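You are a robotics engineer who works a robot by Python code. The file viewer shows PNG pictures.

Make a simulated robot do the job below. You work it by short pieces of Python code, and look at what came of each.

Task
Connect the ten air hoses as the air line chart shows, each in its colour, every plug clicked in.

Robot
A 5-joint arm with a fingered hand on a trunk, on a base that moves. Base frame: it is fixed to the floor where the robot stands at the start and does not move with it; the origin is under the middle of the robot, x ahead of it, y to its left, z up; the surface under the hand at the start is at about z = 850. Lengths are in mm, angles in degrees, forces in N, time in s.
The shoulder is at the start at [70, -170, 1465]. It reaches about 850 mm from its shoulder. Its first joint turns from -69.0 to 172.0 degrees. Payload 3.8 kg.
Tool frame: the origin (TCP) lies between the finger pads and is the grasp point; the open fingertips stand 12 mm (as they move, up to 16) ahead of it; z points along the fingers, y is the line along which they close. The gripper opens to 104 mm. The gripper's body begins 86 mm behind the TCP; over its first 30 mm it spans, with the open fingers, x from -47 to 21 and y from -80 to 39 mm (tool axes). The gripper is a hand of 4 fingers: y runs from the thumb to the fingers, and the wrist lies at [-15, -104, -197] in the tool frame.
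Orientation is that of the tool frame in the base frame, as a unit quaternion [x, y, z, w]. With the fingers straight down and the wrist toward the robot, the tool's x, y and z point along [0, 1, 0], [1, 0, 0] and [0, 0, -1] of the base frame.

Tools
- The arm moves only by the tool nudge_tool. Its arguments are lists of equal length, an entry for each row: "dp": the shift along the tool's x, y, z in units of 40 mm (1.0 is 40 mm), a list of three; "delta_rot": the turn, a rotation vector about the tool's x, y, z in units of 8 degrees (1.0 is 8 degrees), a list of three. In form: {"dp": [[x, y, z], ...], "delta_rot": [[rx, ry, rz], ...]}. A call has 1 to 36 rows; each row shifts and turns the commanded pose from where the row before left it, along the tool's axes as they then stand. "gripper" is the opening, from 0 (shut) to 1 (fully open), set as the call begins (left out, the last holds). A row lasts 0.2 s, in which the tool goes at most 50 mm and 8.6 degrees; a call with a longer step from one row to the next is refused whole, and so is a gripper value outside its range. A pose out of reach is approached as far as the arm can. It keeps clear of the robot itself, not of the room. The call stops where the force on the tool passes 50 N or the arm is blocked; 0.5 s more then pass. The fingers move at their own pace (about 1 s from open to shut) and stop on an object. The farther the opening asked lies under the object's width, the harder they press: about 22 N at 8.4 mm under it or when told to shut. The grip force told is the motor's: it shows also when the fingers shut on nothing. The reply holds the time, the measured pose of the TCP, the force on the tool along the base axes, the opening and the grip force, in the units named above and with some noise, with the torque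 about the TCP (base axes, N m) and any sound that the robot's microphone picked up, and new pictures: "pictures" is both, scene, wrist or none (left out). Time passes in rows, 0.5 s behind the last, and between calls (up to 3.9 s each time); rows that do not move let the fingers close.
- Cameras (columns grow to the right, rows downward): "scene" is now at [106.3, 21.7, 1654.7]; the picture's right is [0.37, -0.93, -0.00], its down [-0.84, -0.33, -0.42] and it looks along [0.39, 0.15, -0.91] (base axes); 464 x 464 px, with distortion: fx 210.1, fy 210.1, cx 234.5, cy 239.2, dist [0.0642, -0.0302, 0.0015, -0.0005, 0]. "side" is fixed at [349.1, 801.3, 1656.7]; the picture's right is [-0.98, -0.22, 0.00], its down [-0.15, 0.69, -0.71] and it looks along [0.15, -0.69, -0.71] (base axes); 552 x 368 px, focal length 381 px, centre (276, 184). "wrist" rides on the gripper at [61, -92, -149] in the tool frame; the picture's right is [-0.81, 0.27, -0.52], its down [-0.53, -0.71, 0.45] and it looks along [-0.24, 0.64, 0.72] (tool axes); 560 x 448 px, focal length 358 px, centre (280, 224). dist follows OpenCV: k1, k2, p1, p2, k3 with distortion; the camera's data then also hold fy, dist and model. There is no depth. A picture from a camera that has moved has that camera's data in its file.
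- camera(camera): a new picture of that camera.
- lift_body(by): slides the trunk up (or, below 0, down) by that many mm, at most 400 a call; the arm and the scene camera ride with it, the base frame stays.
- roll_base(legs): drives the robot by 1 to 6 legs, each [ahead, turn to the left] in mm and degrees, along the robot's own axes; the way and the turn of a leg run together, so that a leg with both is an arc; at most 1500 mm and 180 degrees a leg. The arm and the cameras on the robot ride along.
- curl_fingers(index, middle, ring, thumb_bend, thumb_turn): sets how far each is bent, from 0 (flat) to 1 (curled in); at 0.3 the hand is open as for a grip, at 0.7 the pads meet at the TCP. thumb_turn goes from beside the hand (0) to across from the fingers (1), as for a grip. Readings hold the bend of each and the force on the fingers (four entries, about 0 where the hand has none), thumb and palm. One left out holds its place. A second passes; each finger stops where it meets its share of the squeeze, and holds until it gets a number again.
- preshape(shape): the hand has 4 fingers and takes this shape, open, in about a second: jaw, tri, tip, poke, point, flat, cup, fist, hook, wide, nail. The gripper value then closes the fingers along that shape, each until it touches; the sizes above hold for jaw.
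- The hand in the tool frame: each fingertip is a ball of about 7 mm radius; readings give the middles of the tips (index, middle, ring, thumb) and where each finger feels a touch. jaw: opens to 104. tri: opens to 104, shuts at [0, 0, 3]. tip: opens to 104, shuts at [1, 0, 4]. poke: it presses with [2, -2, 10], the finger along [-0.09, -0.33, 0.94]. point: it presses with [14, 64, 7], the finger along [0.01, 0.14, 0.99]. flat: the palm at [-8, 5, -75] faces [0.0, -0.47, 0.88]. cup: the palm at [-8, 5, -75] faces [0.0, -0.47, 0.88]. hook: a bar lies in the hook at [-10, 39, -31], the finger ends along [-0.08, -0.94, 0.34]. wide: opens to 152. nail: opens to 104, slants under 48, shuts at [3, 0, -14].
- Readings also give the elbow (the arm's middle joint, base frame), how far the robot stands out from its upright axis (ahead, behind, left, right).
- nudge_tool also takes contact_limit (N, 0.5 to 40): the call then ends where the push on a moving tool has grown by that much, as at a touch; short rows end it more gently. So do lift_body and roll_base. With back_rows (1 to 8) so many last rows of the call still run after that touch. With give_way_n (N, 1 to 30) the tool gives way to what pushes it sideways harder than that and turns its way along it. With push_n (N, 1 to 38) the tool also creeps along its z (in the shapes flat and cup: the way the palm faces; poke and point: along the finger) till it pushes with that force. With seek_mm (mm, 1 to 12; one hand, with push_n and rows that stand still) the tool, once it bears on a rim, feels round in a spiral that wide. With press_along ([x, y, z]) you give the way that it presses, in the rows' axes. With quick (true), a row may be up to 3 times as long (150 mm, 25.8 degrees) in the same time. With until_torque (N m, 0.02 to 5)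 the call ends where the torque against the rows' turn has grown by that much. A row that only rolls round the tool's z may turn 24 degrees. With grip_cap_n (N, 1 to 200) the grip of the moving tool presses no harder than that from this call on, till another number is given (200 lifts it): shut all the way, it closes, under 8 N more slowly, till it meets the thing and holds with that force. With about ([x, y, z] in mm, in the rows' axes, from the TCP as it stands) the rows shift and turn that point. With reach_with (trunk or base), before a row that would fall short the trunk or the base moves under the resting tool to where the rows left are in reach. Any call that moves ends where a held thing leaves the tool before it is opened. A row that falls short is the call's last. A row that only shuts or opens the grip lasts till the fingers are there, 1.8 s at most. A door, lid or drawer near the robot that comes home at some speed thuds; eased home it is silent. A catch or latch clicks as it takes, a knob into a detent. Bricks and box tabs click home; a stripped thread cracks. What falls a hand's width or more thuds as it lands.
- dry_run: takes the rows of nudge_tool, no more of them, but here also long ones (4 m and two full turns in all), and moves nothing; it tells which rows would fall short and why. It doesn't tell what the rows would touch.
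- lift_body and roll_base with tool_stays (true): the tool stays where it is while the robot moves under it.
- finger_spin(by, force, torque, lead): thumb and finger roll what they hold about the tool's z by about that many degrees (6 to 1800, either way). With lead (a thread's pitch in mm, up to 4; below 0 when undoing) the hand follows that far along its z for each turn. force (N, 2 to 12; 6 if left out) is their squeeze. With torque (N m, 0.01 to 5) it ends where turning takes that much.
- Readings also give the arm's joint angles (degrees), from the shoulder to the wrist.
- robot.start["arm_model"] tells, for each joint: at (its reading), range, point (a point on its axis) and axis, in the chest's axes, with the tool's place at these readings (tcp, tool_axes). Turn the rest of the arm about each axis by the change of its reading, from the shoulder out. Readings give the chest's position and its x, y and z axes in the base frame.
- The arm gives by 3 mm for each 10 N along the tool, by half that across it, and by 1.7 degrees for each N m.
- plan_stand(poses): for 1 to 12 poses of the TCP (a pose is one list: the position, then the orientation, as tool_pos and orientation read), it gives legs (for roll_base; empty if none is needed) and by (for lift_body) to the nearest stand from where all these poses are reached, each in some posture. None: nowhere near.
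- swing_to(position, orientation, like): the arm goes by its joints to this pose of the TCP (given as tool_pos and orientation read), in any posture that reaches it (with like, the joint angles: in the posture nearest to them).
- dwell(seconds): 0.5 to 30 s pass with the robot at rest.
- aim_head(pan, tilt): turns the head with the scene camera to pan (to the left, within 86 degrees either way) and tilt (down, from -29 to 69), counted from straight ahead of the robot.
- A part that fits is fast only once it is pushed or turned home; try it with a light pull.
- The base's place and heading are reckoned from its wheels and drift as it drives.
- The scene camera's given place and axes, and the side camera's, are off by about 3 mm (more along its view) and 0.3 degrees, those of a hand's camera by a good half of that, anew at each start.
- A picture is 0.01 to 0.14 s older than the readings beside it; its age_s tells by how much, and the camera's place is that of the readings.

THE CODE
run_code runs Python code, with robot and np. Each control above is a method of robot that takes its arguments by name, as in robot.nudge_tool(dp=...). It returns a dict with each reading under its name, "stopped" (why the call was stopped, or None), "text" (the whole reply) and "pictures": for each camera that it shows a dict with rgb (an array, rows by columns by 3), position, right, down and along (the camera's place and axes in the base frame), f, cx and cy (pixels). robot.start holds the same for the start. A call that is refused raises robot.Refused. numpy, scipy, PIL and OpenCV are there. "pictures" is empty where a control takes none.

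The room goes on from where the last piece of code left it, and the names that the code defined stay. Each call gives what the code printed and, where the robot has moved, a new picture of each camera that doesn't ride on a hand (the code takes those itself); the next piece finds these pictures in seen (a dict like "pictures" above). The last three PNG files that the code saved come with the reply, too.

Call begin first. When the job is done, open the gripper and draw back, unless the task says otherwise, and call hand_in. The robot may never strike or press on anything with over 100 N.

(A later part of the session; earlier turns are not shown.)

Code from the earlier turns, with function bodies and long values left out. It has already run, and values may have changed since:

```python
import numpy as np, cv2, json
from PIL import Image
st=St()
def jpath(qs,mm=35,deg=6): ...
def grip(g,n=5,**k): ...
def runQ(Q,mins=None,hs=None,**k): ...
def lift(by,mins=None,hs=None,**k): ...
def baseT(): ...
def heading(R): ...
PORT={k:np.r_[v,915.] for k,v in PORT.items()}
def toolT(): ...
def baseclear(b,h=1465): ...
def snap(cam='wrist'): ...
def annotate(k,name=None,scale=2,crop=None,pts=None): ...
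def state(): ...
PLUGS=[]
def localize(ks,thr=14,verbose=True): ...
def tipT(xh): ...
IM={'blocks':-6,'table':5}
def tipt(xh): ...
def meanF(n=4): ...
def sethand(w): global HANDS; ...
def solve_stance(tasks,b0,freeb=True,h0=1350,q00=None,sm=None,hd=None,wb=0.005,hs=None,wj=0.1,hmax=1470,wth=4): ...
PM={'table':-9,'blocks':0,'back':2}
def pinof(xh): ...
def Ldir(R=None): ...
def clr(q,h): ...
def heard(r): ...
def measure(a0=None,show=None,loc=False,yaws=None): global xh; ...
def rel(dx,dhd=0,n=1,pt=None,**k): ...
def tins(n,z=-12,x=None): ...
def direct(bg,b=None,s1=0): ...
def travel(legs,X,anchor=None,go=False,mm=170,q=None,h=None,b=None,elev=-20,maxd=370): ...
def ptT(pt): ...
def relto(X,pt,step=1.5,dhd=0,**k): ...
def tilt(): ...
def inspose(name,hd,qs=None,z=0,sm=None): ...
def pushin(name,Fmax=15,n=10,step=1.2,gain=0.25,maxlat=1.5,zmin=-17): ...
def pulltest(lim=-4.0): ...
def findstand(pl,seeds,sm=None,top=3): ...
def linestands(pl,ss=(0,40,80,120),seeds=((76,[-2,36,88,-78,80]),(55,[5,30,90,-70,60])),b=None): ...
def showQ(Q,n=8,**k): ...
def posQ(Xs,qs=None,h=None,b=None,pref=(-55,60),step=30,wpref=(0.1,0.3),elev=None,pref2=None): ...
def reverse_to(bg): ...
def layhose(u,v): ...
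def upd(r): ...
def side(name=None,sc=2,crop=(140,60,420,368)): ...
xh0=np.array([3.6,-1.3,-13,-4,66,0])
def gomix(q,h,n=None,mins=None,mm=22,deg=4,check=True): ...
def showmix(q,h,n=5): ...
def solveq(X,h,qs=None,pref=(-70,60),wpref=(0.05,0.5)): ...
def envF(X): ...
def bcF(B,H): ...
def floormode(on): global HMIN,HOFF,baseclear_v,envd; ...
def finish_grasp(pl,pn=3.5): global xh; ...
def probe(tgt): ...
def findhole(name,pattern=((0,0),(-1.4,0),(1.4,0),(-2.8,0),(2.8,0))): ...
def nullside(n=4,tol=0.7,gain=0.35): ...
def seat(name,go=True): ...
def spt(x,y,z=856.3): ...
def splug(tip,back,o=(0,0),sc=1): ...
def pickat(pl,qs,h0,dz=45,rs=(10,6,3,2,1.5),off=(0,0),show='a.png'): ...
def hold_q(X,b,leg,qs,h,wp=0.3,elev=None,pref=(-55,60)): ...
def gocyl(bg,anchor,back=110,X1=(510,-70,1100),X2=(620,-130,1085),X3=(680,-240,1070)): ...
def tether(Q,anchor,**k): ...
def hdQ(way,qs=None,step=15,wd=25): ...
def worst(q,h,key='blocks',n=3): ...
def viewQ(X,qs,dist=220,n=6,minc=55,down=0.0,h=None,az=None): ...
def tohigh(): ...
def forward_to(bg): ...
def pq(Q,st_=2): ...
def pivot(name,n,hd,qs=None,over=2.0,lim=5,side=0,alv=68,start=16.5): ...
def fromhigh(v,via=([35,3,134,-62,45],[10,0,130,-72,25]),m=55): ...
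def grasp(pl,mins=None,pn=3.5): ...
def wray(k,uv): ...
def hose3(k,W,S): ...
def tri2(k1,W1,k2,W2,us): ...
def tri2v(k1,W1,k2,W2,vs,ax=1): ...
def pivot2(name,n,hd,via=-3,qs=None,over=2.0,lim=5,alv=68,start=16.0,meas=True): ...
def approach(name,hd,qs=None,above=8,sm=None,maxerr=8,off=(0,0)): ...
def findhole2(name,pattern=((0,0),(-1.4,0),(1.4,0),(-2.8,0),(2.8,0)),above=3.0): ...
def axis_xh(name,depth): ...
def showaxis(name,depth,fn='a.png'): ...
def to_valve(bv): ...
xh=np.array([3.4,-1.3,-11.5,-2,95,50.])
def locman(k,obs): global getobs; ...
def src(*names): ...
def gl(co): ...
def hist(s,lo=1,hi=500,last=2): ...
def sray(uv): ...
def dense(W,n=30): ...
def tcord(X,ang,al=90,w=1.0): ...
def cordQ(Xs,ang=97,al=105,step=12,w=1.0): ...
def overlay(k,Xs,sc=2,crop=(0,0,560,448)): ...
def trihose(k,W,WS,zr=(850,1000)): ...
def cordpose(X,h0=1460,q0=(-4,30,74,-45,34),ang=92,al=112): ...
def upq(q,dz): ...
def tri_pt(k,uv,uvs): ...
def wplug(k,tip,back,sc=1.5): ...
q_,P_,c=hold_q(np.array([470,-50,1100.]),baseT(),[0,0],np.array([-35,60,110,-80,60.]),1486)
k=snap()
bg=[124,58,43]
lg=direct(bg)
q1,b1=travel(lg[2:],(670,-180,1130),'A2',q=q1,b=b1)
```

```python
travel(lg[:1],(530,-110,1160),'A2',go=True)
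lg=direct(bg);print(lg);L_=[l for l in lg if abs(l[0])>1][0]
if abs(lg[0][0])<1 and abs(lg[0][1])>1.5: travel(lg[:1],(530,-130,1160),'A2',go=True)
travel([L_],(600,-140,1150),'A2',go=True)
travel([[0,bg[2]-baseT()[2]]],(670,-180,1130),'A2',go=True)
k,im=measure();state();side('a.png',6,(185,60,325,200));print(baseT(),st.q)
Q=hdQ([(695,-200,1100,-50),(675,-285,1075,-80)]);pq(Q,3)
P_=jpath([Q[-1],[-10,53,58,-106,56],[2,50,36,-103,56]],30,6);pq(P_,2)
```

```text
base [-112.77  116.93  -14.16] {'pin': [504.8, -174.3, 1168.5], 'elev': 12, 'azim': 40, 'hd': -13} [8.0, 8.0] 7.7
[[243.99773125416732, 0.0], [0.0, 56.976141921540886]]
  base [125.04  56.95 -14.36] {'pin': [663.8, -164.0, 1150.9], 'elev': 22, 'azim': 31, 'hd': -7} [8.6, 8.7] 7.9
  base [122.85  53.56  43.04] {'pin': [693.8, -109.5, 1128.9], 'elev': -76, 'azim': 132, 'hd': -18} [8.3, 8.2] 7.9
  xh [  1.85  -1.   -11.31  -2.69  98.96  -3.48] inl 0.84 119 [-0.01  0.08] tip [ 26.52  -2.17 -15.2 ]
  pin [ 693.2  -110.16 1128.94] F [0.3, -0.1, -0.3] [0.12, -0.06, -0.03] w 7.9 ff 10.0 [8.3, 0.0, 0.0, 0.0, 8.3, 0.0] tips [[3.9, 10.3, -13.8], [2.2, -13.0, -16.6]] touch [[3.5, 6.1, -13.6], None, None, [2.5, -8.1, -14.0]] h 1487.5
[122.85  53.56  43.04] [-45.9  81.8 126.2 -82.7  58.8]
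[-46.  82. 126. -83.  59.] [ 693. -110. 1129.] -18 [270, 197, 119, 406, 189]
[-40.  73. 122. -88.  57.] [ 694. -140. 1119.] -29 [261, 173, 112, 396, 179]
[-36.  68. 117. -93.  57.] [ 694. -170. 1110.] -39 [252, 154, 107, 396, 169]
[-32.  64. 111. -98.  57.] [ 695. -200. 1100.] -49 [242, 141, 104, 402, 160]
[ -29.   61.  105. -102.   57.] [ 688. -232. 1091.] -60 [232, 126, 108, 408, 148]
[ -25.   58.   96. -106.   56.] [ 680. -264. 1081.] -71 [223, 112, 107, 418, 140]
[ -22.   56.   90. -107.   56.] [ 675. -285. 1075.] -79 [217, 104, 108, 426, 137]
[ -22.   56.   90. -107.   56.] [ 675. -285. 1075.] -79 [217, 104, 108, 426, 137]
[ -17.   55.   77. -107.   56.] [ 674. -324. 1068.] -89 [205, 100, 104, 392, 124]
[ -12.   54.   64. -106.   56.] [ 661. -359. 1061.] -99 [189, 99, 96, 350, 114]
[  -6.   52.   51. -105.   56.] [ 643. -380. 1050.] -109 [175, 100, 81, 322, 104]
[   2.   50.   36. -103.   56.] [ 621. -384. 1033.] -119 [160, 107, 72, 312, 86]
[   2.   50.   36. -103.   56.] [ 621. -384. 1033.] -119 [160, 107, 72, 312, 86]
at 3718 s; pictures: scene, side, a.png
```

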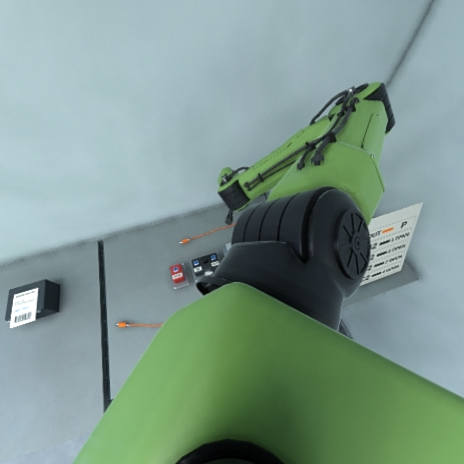

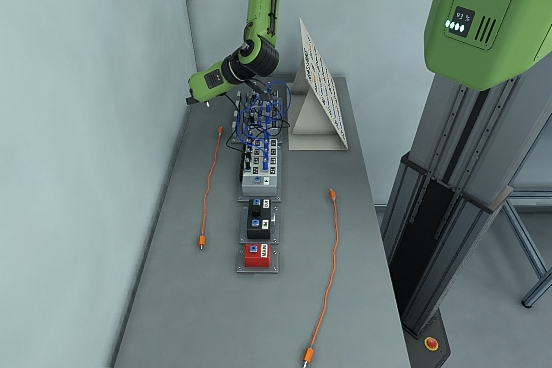

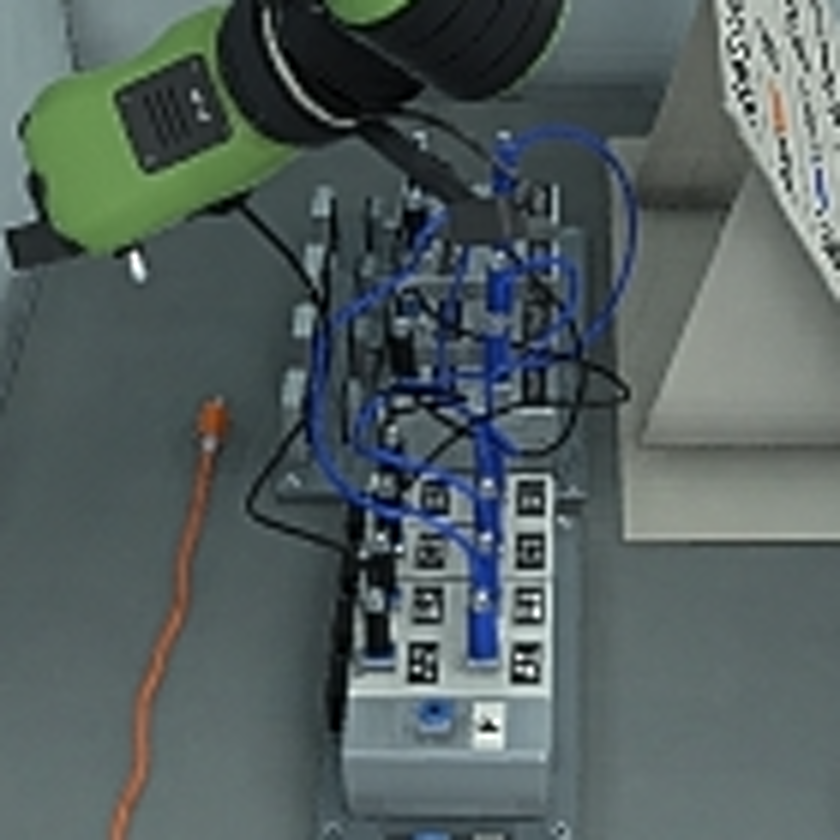

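```python
runQ(jpath(list(Q),20,4),contact_limit=3);print(meanF(3));kA=snap()
P_=jpath([st.q,[-10,53,58,-106,56],[4,50,32,-102,56]],15,4);runQ(P_,contact_limit=3);print(st.r['stopped'],meanF(3));k,im=measure();localize([kA,k]);annotate(k,'b.png',2);annotate(kA,'c.png',2);side('a.png',7,(205,70,325,180));state();print(baseT())
```

```text
[0.12 0.15 0.03]
None [ 0.05  0.25 -0.19]
  xh [  2.01  -0.99 -11.72   4.54  87.05 -11.65] inl 0.9 132 [-0.01 -0.12] tip [ 26.9    0.99 -10.43]
localize n 2 shift [ 1.99 -3.21 -0.   -0.49] rms 0.11 dz -0.49
  pin [ 619.52 -391.53 1032.43] F [-0.3, -0.3, -0.2] [-0.01, 0.53, -0.58] w 8.1 ff 10.1 [9.3, 0.0, 0.1, 0.0, 9.5, 0.1] tips [[3.9, 10.3, -13.8], [3.4, -12.3, -15.6]] touch [[2.1, 5.4, -12.9], None, None, [3.1, -7.5, -14.3]] h 1487.5
[124.85  50.34  43.04]
at 3735 s; pictures: scene, side, b.png, c.png, a.png
```

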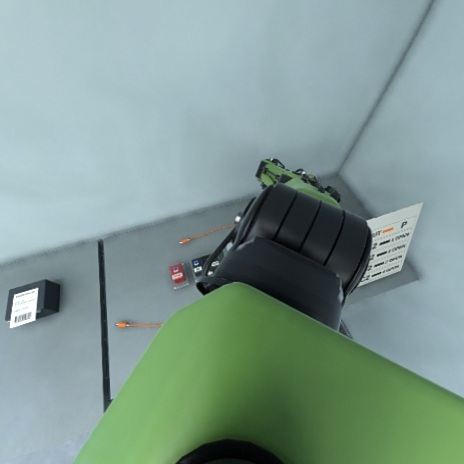

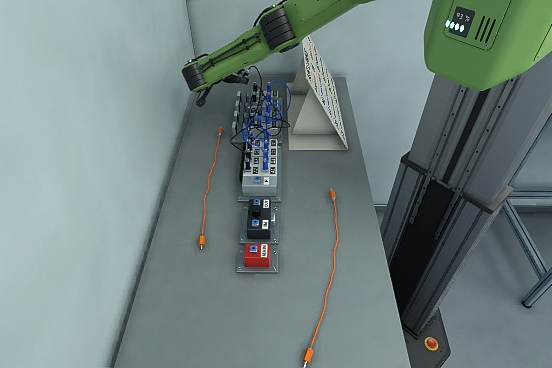

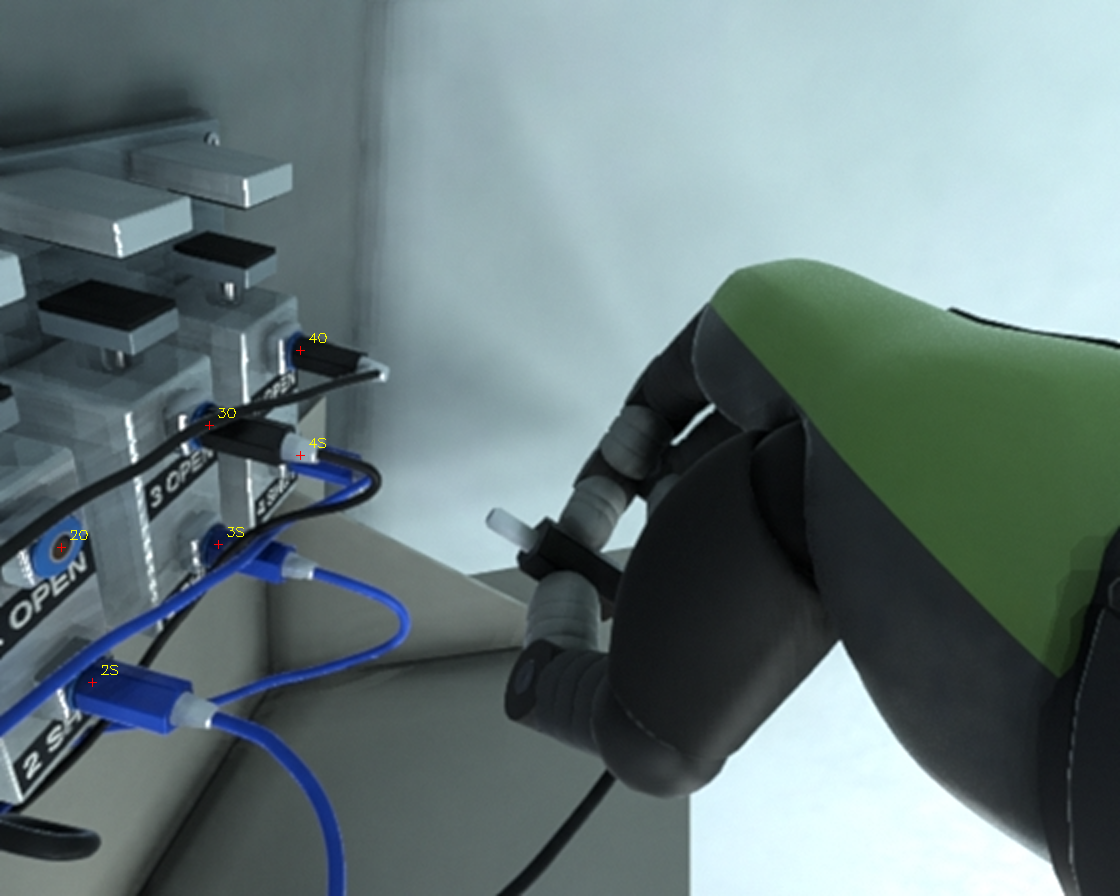

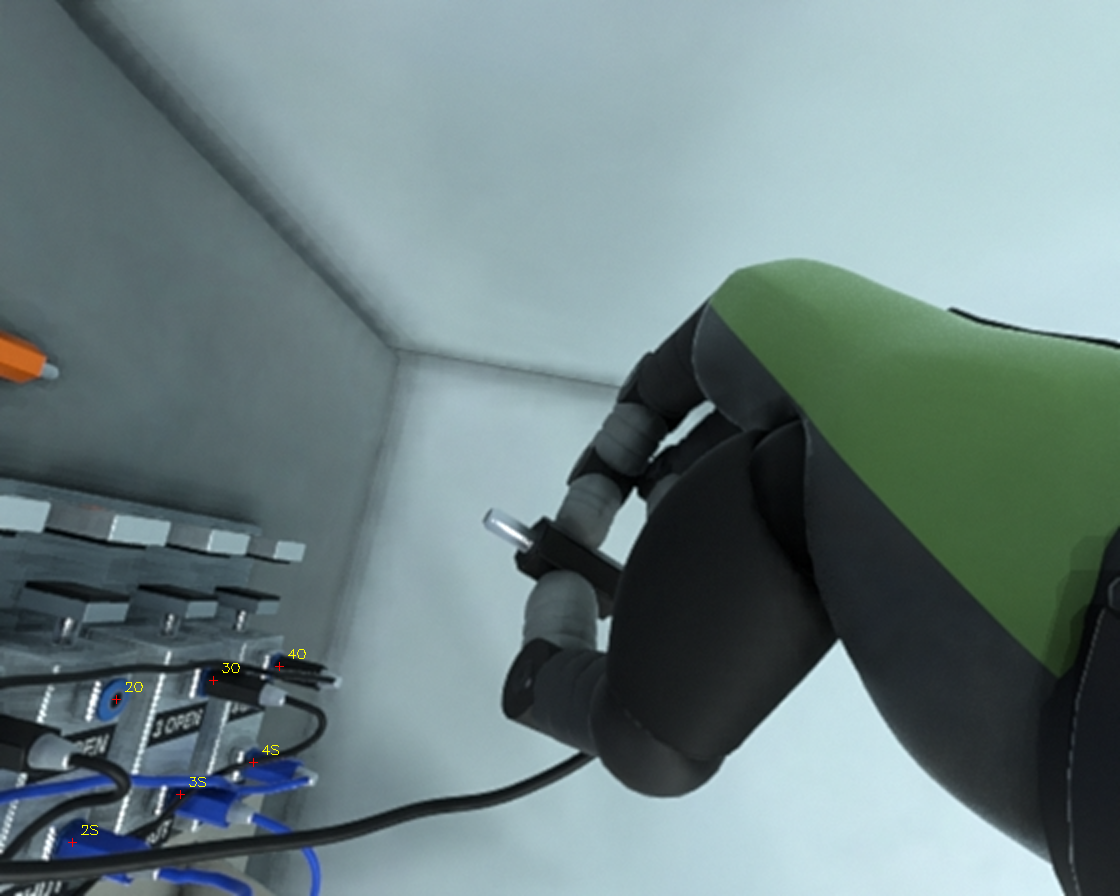

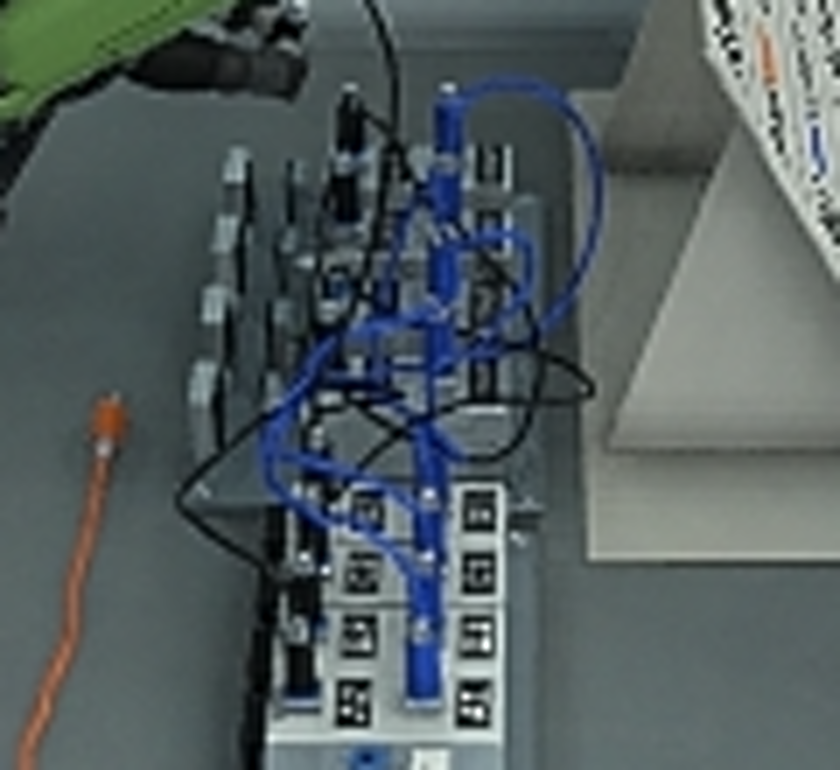

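```python
xh[3]=1.0;xh[4]=93
k=pivot2('2O',(1,0),-131,over=3.0)
annotate(k,'b.png',2)
```

```text
pivot [ 16.  49.  10. -99.  54.] 1389 0.7 -136 L [1.   0.09 0.  ] {'table': 56, 'chart': 86, 'back': 66, 'right': 310, 'blocks': 2}
  xh [  1.68  -1.01 -11.45  -0.65  93.62  -4.73] inl 0.89 127 [ 0.02 -0.19] tip [ 26.62  -1.29 -13.03]
  between [-4.26  1.39  2.9 ] [-0.01 -0.06  0.08]
Traceback (most recent call last):
  File "code492", line 2, in <module>
    k=pivot2('2O',(1,0),-131,over=3.0)
  File "code345", line 14, in pivot2
    lift(Xs[2]-ptT(pn)[2],mins=IM,contact_limit=3)
    ~~~~^^^^^^^^^^^^^^^^^^^^^^^^^^^^^^^^^^^^^^^^^^
  File "code15", line 52, in lift
    if v[0]<min(mn[kk],c0[kk][0]-0.7): raise Exception(f'lift guard {kk} {v[0]:.1f}')
                                       ^^^^^^^^^^^^^^^^^^^^^^^^^^^^^^^^^^^^^^^^^^^^^^
Exception: lift guard blocks -6.1
at 3744 s; pictures: scene, side
```

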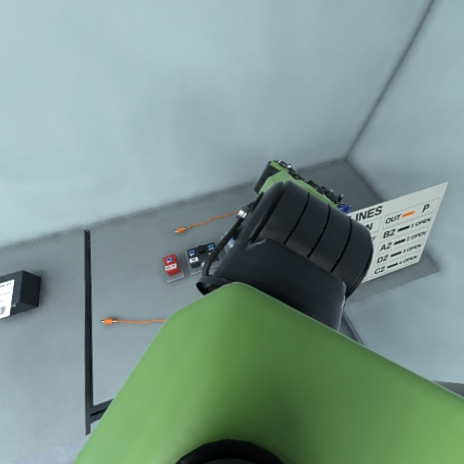

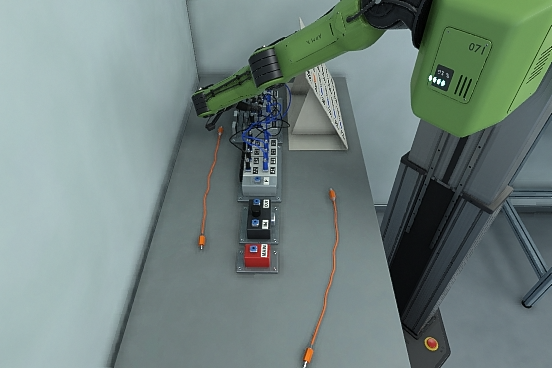

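```python
state();print(tipT(xh)-PORT['2O'],heading(toolT()[1]),st.q);print(worst(st.q,st.cp[2]));print(worst(st.q,st.cp[2]-9));k=snap();annotate(k,'b.png',2);side('a.png',9,(195,70,295,160));print(meanF(3))
```

```text
pin [ 573.29 -376.05  937.98] F [0.2, 0.1, 0.5] None w 8.1 ff 10.3 [9.5, 0.0, 0.1, 0.0, 9.3, 0.1] tips [[2.6, 10.1, -13.9], [3.4, -12.3, -15.6]] touch [[1.7, 5.6, -13.1], None, None, [2.5, -7.7, -13.4]] h 1396.0
[-15.9    1.88   5.62] -137.24280393188036 [  15.4   49.1   11.  -100.9   54.2]
[(6, -3.4, [603.0, -325.0, 952.0], 14.0), (2, 7.8, [597.0, -417.0, 944.0], 9.5), (4, 13.4, [573.0, -364.0, 939.0], 8.5)]
[(6, -4.7, [603.0, -325.0, 943.0], 14.0), (2, 5.6, [597.0, -417.0, 935.0], 9.5), (4, 13.2, [573.0, -364.0, 930.0], 8.5)]
[ 0.56 -0.16  0.05]
at 3745 s; pictures: scene, side, b.png, a.png
```

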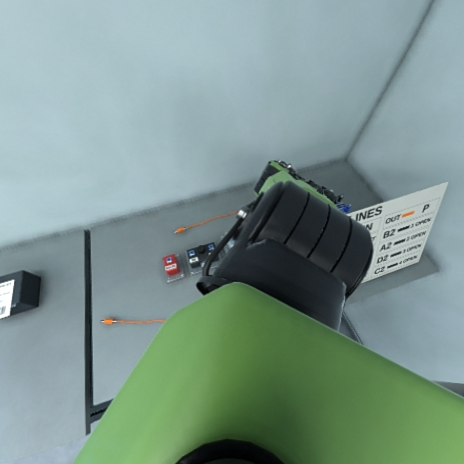

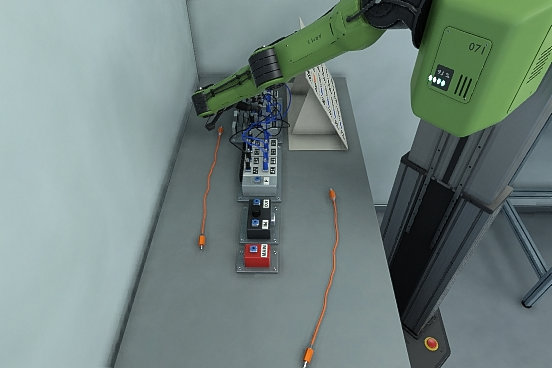

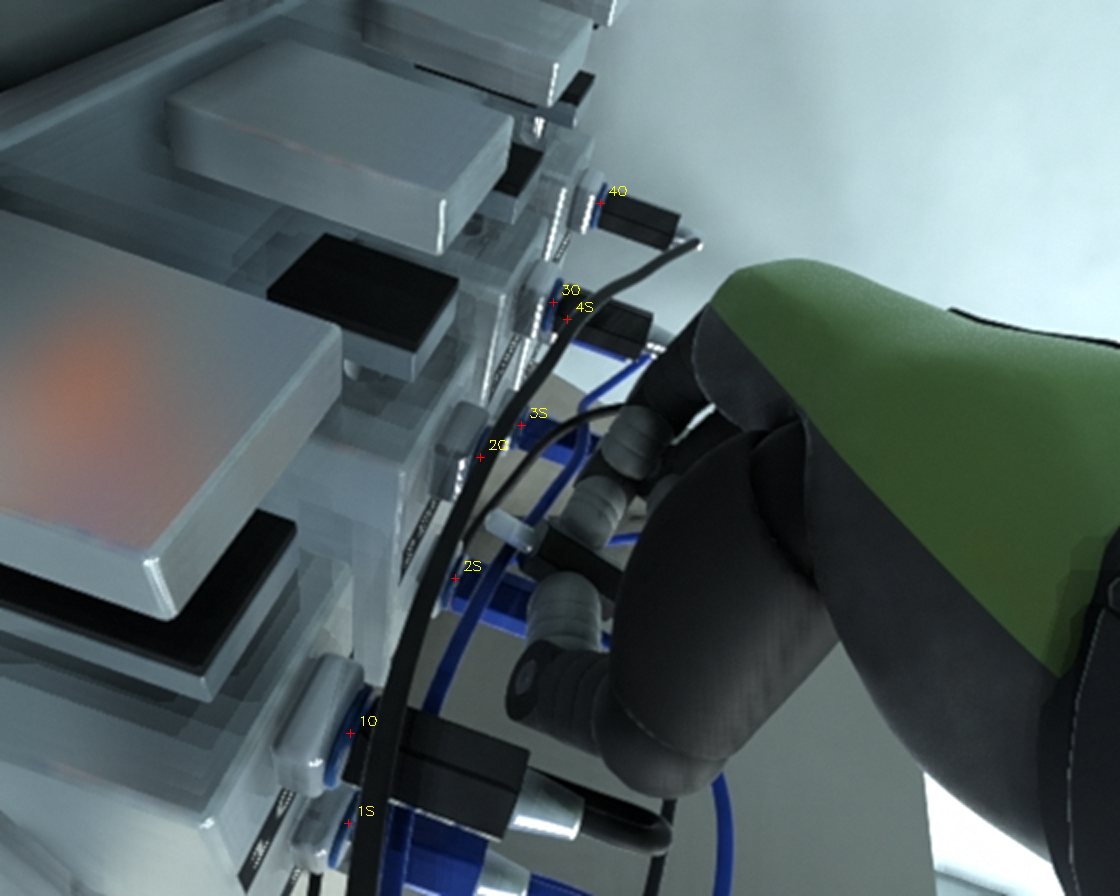

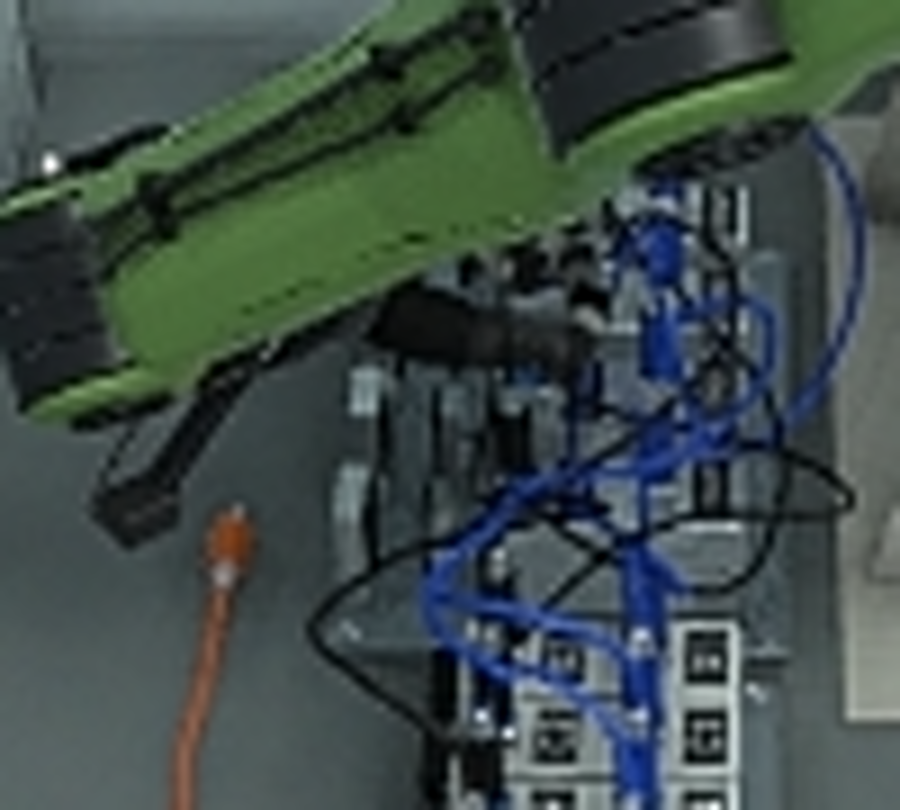

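```python
n=np.array([1.,0,0]);P=PORT['2O']+[0,-3.2,0];pn=pinof(xh);lev=np.linalg.norm(tipt(xh)-pn);Xe=P-n*11.25+n*3.0;Xe[2]=903.2+lev
rel([0.3,-5,0],n=3,pt=pn);print(worst(st.q,st.cp[2]-10),tipT(xh)-P)
lift(904.5-tipT(xh)[2],mins=IM,contact_limit=3);print(st.r['stopped'],tipT(xh)-P,meanF(3))
if not st.r['stopped']:
    relto(Xe,pn,1.4,contact_limit=5);F=meanF(3);print('  F',F,'short',(Xe-ptT(pn))@n)
    rel(-5*n+[0,0,1],n=3,pt=pn);lift(10,mins=IM);rel(8*n,n=3,pt=pn);lift(25,mins=IM)
    k,im=measure(a0=[62,70,78],yaws=[-6,-1],show='a.png');state();annotate(k,'b.png',2)
```

```text
[(6, -1.8, [603.0, -330.0, 942.0], 14.0), (2, 0.8, [597.0, -422.0, 934.0], 9.5), (4, 11.5, [573.0, -369.0, 929.0], 8.5)] [-15.75   0.3    5.23]
None [-16.49  -0.45  -5.23] [-0.03 -0.32 -0.13]
  F [-2.06 -0.31 -0.09] short 0.5733871430186355
  xh [  1.25  -1.17 -12.34   2.1   67.65   8.66] inl 0.86 113 [ 0.02 -0.02] tip [24.36 -0.25 -2.84]
  pin [ 594.   -382.    963.47] F [0.7, -0.8, -0.2] [0.03, 0.09, -0.06] w 8.4 ff 10.0 [8.7, 0.0, 0.0, 0.0, 8.7, 0.0] tips [[4.0, 10.1, -14.0], [2.8, -12.7, -14.2]] touch [[2.7, 5.3, -12.9], None, None, [2.8, -7.9, -13.5]] h 1420.5
at 3756 s; pictures: scene, side, a.png, b.png
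```

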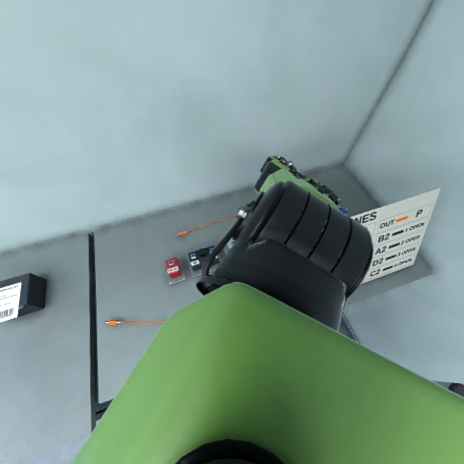

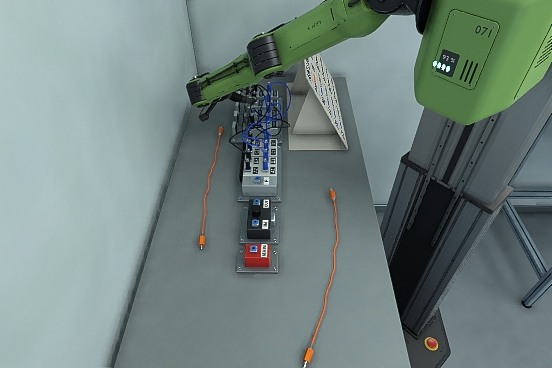

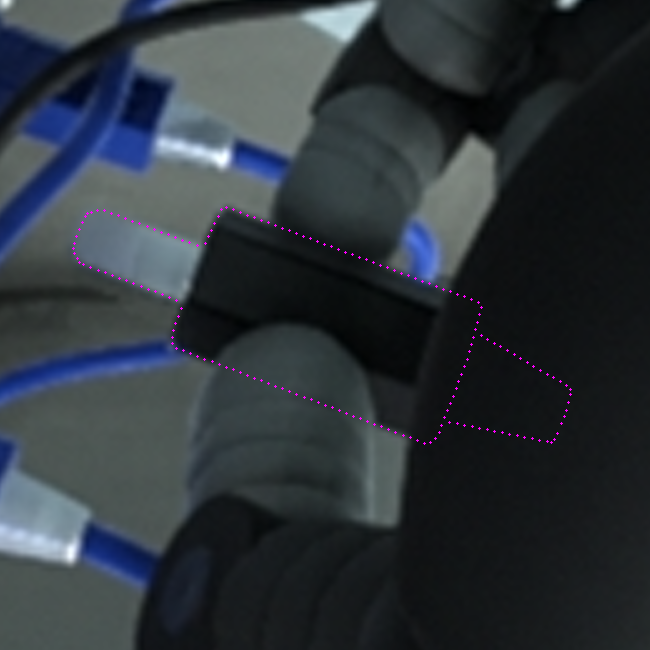

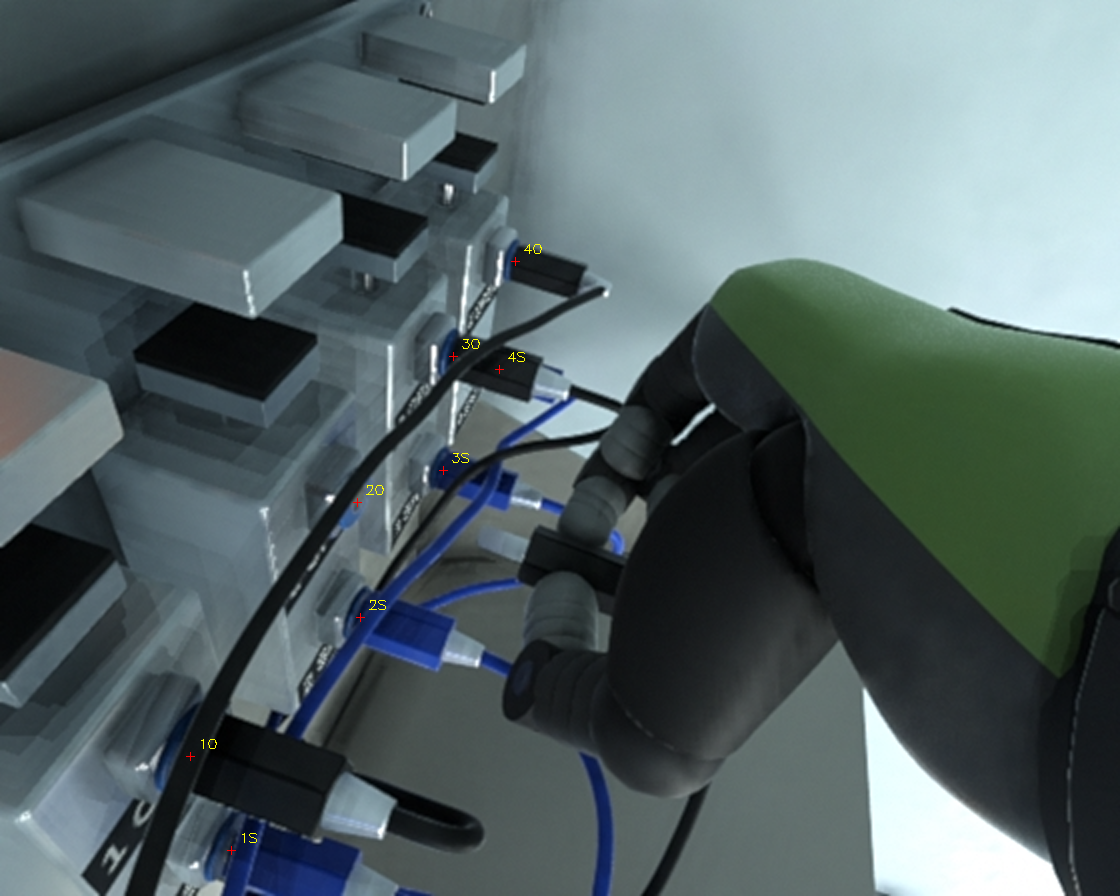

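```python
W1=np.array([(150,860),(200,735),(250,640),(300,565),(350,490),(400,435),(450,380),(500,338),(560,310)])/2
W2=np.array([(360,890),(385,740),(410,640),(440,565),(480,470),(520,400),(560,345),(600,300),(650,265)])/2
tri2v(k,W1,k-1,W2,[-330,-345,-360,-376,-390,-405,-420],ax=1)
for hd in (-128,-135): o=inspose('2O',hd);print(worst(o['q'],o['h']-12),clr(o['q'],o['h']-12))
```

```text
[ 614. -330.  914.] 0.3
[ 613. -345.  913.] 0.1
[ 612. -360.  913.] 0.1
[ 612. -376.  914.] 0.1
[ 611. -390.  915.] 0.1
[ 613. -405.  918.] 0.1
[ 613. -420.  921.] 0.1
inspose [ 11.  48.  19. -97.  52.] 1411 0.2 -128 {'table': 66, 'chart': 75, 'back': 70, 'right': 314, 'blocks': 8}
[(6, 2.5, [617.0, -324.0, 939.0], 14.0), (0, 4.4, [598.0, -390.0, 921.0], 7.5), (4, 4.6, [594.0, -366.0, 923.0], 8.5)] {'table': 54, 'chart': 68, 'back': 72, 'right': 313, 'blocks': 2}
inspose [ 16.  50.  13. -98.  51.] 1394 0.0 -133 {'table': 66, 'chart': 86, 'back': 59, 'right': 311, 'blocks': 13}
[(0, 4.5, [597.0, -390.0, 921.0], 7.5), (4, 4.6, [594.0, -366.0, 923.0], 8.5), (6, 7.1, [621.0, -327.0, 939.0], 14.0)] {'table': 54, 'chart': 79, 'back': 62, 'right': 311, 'blocks': 5}
at 3756 s; pictures: none, as the robot has not moved
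```

```python
approach('2O',-133,above=8)
meanF(3);k,im=measure();print(tipT(xh)-PORT['2O'],tilt(),st.q)
annotate(k,'a.png',1.5)
Image.fromarray(annotate(k,None,4,(150,190,350,350))).save('b.png')
```

```text
inspose [ 14.  49.  15. -98.  52.] 1401 0.0 -131 {'table': 66, 'chart': 82, 'back': 63, 'right': 312, 'blocks': 11}
  xh [  1.66  -1.16 -11.98   1.63  71.78  13.74] inl 0.69 134 [0.01 0.07] tip [25.4  -0.45 -4.16]
[1.74 0.87 7.79] 4.750174354460582 [ 13.9  48.8  16.1 -97.4  51.7]
at 3760 s; pictures: scene, side, a.png, b.png
```

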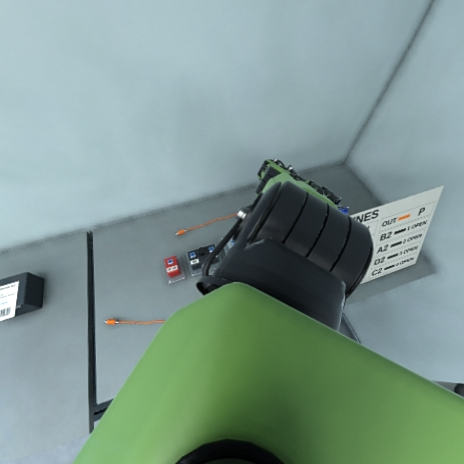

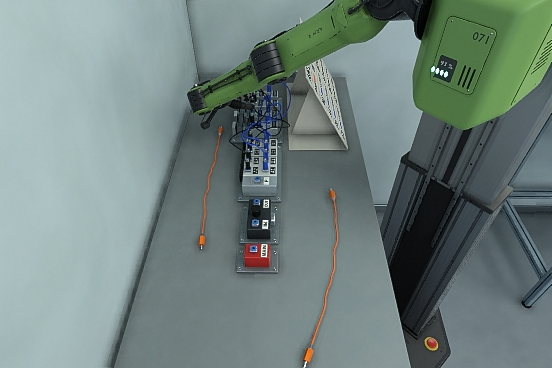

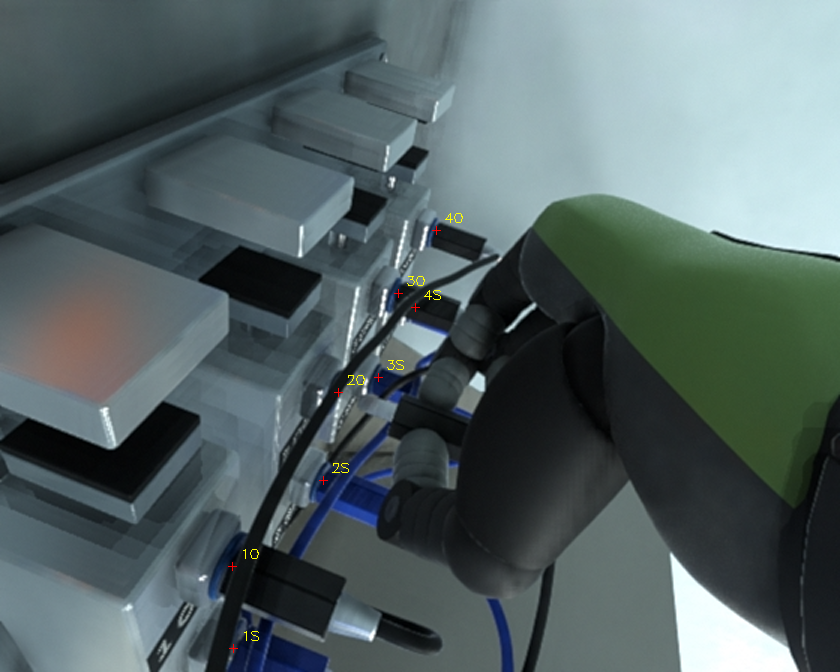

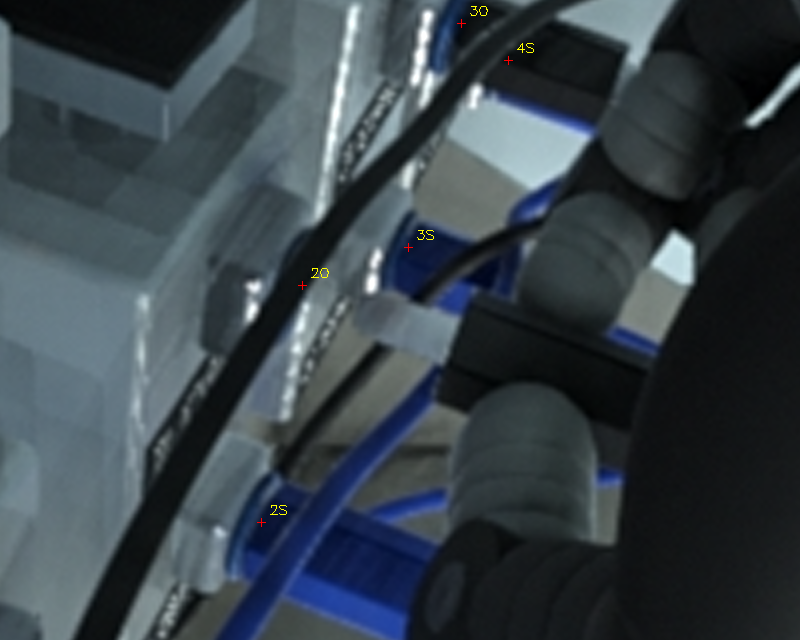

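```python
xh=np.array([1.4,-1.17,-12.2,1.9,69.,10.])
ok,tgt=findhole2('2O');print(ok,tgt,tipT(xh)-PORT['2O'],meanF(3));state()
k=snap();Image.fromarray(annotate(k,None,4,(170,190,350,340))).save('b.png')
```

```text
rings 3 [-1.37 -0.27  0.  ]
  rings 4 [-1.45 -0.54  0.  ]
 try 0 0 resid [-0.09 -0.24] z -3.43 True
True [ 595.09 -377.06  909.47] [-1.   -1.59 -3.43] [-0.14 -0.49 -0.33]
  pin [ 597.46 -378.95  930.52] F [-1.0, -1.0, 0.0] [-0.06, -0.51, -0.33] w 8.5 ff 10.2 [8.6, 0.0, 0.0, 0.1, 8.1, 0.0] tips [[3.3, 9.9, -14.3], [2.8, -12.7, -14.2]] touch [[2.8, 5.6, -12.4], None, None, [2.7, -7.5, -14.9]] h 1403.2
at 3764 s; pictures: scene, side, b.png
```

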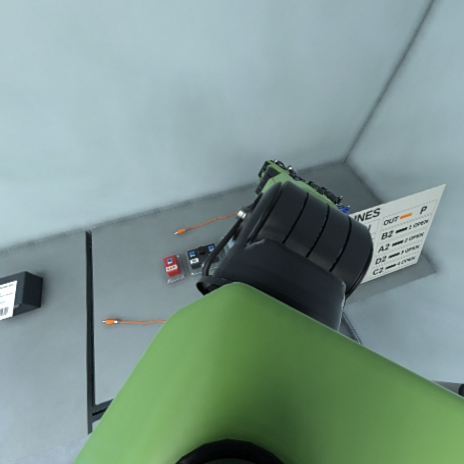

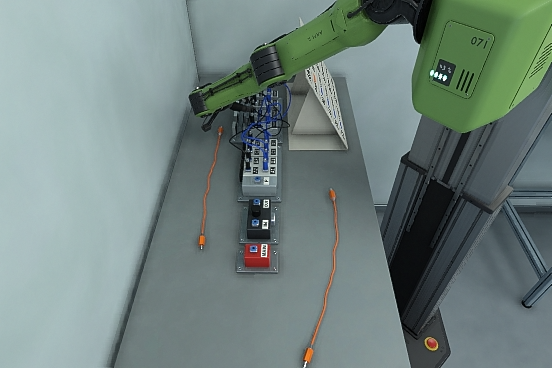

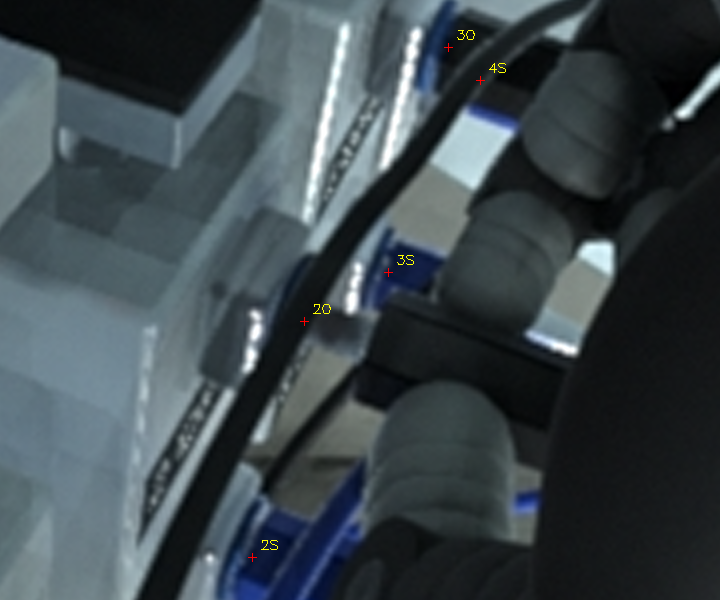

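```python
grip(0,3,grip_cap_n=13);h_=pushin('2O',6.0,n=7,gain=0.35,maxlat=2.5)
k=snap();Image.fromarray(annotate(k,None,5,(190,200,330,330))).save('b.png')
```

```text
[-0.24 -1.13 -4.78] [ 0.42 -1.35  2.1 ] [12.0, 11.3] 7.3 [2.8, 6.1, -12.2] [1.6, -8.2, -13.2] 
   [-0.15 -1.8  -4.49] [-0.6  -0.67  3.32] [12.0, 11.8] 7.3 [2.9, 4.8, -12.8] [2.5, -8.3, -13.2] 
   [ 0.53 -1.76 -6.34] [-0.77 -0.51  2.97] [12.0, 11.8] 7.3 [2.7, 5.0, -13.2] [3.0, -8.5, -13.0] 
   [ 1.   -1.76 -8.23] [-0.83 -0.84  4.22] [12.0, 11.9] 7.3 [2.6, 5.0, -12.6] [2.4, -8.2, -13.0] 
   [ 0.38 -2.55 -8.9 ] [-0.64  0.4   6.09] [11.8, 12.2] 7.4 [3.2, 4.9, -11.6] [3.1, -7.7, -13.0]
at 3772 s; pictures: scene, side, b.png
```

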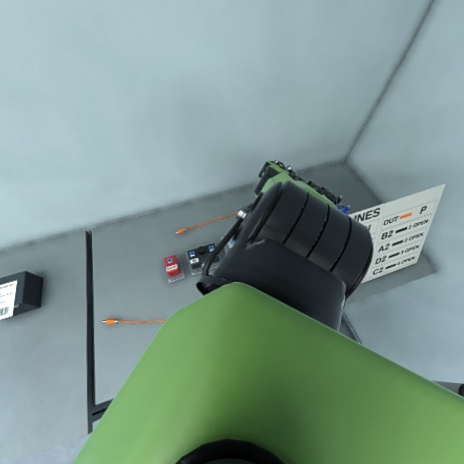

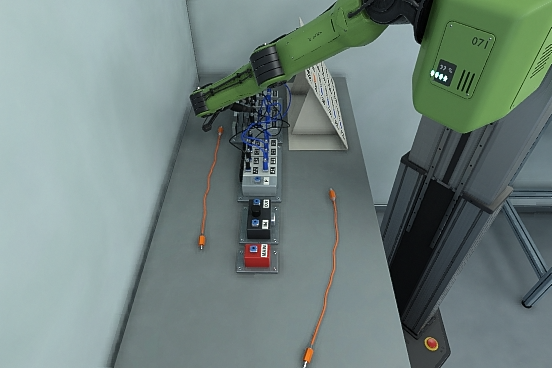

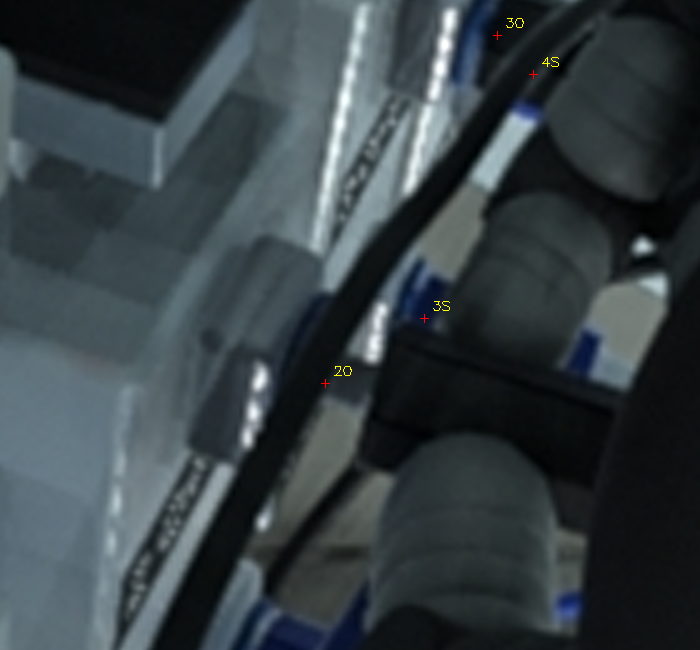

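```python
def seat2(name,first=True):
    h_=''
    if first: grip(0,3,grip_cap_n=13);h_=pushin(name,6.5,n=7,gain=0.35,maxlat=2.5)
    for rep in range(3):
        if h_ or st.r['finger forces'][0]<5: break
        if rep==0: grip(0,3,grip_cap_n=16)
        else: rel([0,0,1.5])
        nullside();h_=heard(st.r) or pushin(name,12.5 if rep==0 else 14.5,n=8,gain=0.35,maxlat=2.5,zmin=-20)
    k=snap();Image.fromarray(annotate(k,None,5,(180,200,330,330))).save('a.png')
    return ('snap' in h_) and pulltest()
print(seat2('2O',False))
```

```text
null [-0.34 -0.26 -2.17] [ 598.51 -377.18  925.16]
   [-0.97 -0.39 -9.87] [-0.07 -0.48  1.85] [15.9, 16.2] 6.2 [4.2, 6.6, -11.6] [1.3, -7.2, -12.6] 
   [ -0.88  -0.5  -10.52] [-0.27  0.35  3.81] [15.8, 16.9] 6.2 [4.0, 6.1, -11.2] [1.7, -7.7, -12.3] 
   [ -0.51  -0.5  -10.91] [0.38 0.11 5.46] [16.3, 16.6] 6.2 [4.2, 6.0, -12.9] [0.7, -7.4, -13.3] 
   [  0.52  -1.09 -11.04] [-0.24 -0.15  6.62] [16.7, 17.1] 6.2 [3.8, 6.3, -12.5] [1.1, -7.1, -12.8] 
   [  0.34  -0.38 -12.32] [-0.12 -0.2   9.06] [16.6, 17.4] 6.5 [3.3, 5.1, -12.2] [0.4, -7.1, -13.1] 
   [  0.43  -1.25 -12.29] [0.27 0.4  9.48] [16.4, 17.8] 6.5 [4.5, 6.5, -12.5] [0.8, -7.0, -12.6] 
   [  0.78  -1.4  -13.05] [-0.93  1.2  11.34] [16.3, 18.1] 6.6 [4.0, 5.9, -11.4] [1.3, -7.2, -12.9] 
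   [  0.56  -0.18 -16.71] [ 0.51 -2.03  8.55] [17.1, 16.2] 6.6 [4.1, 6.6, -12.5] [0.1, -6.9, -14.7] snap
  pull [ 0.78  0.12 -4.74] rose 3.5 [14.4, 14.9] 6.4
True
at 3794 s; pictures: scene, side, a.png
```

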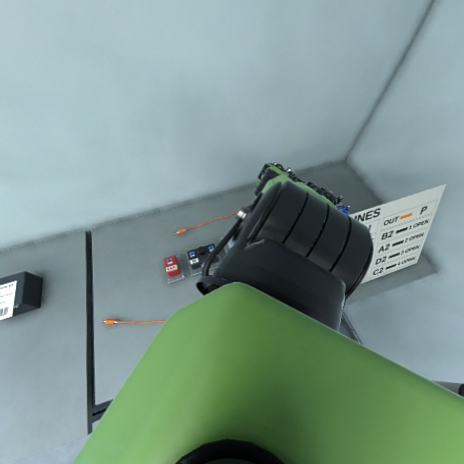

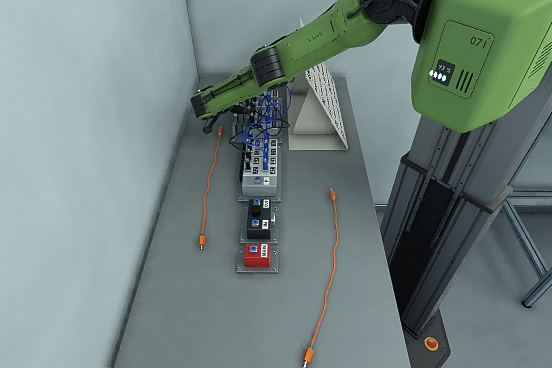

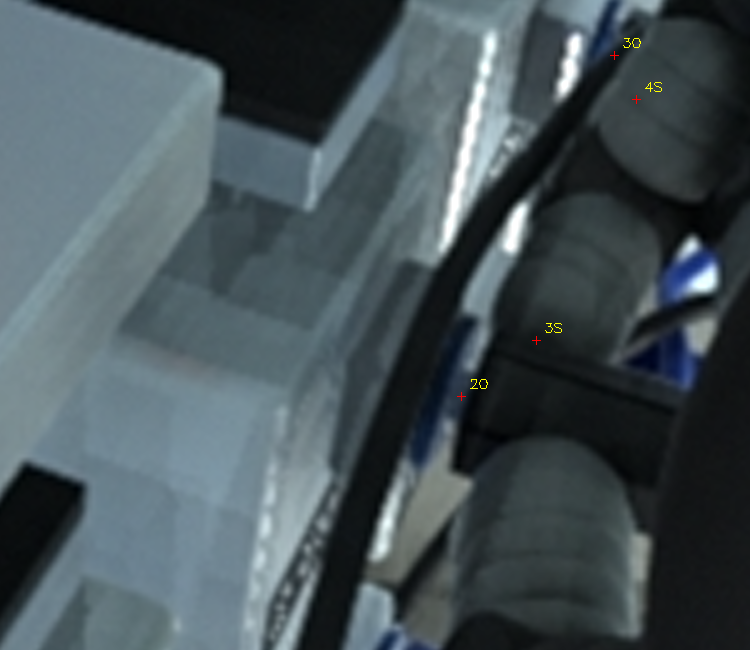

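```python
grip(0.22,5);sethand(23);print(meanF(3),worst(st.q,st.cp[2]));L=Ldir()
rel([0,0,8],n=3,contact_limit=4);rel(L*22+[0,0,8],n=6,contact_limit=4);print(st.r['stopped'],meanF(3));lift(30,mins=IM,contact_limit=4);print(st.r['stopped'],meanF(3))
PLUGS.append('2O');st.used.add('2O');k=snap();annotate(k,'a.png',2)
lift(1486-st.cp[2],mins=IM,contact_limit=4);print(meanF(3));k=snap();annotate(k,'b.png',2);state()
```

```text
[ 1.91 -0.39  0.42] [(6, 1.7, [617.0, -322.0, 939.0], 14.0), (4, 5.6, [593.0, -360.0, 922.0], 8.5), (0, 6.9, [600.0, -396.0, 919.0], 7.5)]
None [ 0.12 -0.12  0.39]
None [ 0.22 -0.01 -0.22]
[-0.06  0.31  0.  ]
  pin [ 617.86 -373.09 1019.12] F [-0.5, -0.3, 0.6] [-0.59, -0.43, -0.19] w 23.7 ff 0.0 [0.0, 0.0, 0.0, 0.1, 0.1, 0.1] tips [[1.9, 18.8, -14.4], [3.4, -19.7, -14.4]] touch None h 1487.4
at 3808 s; pictures: scene, side, a.png, b.png
```

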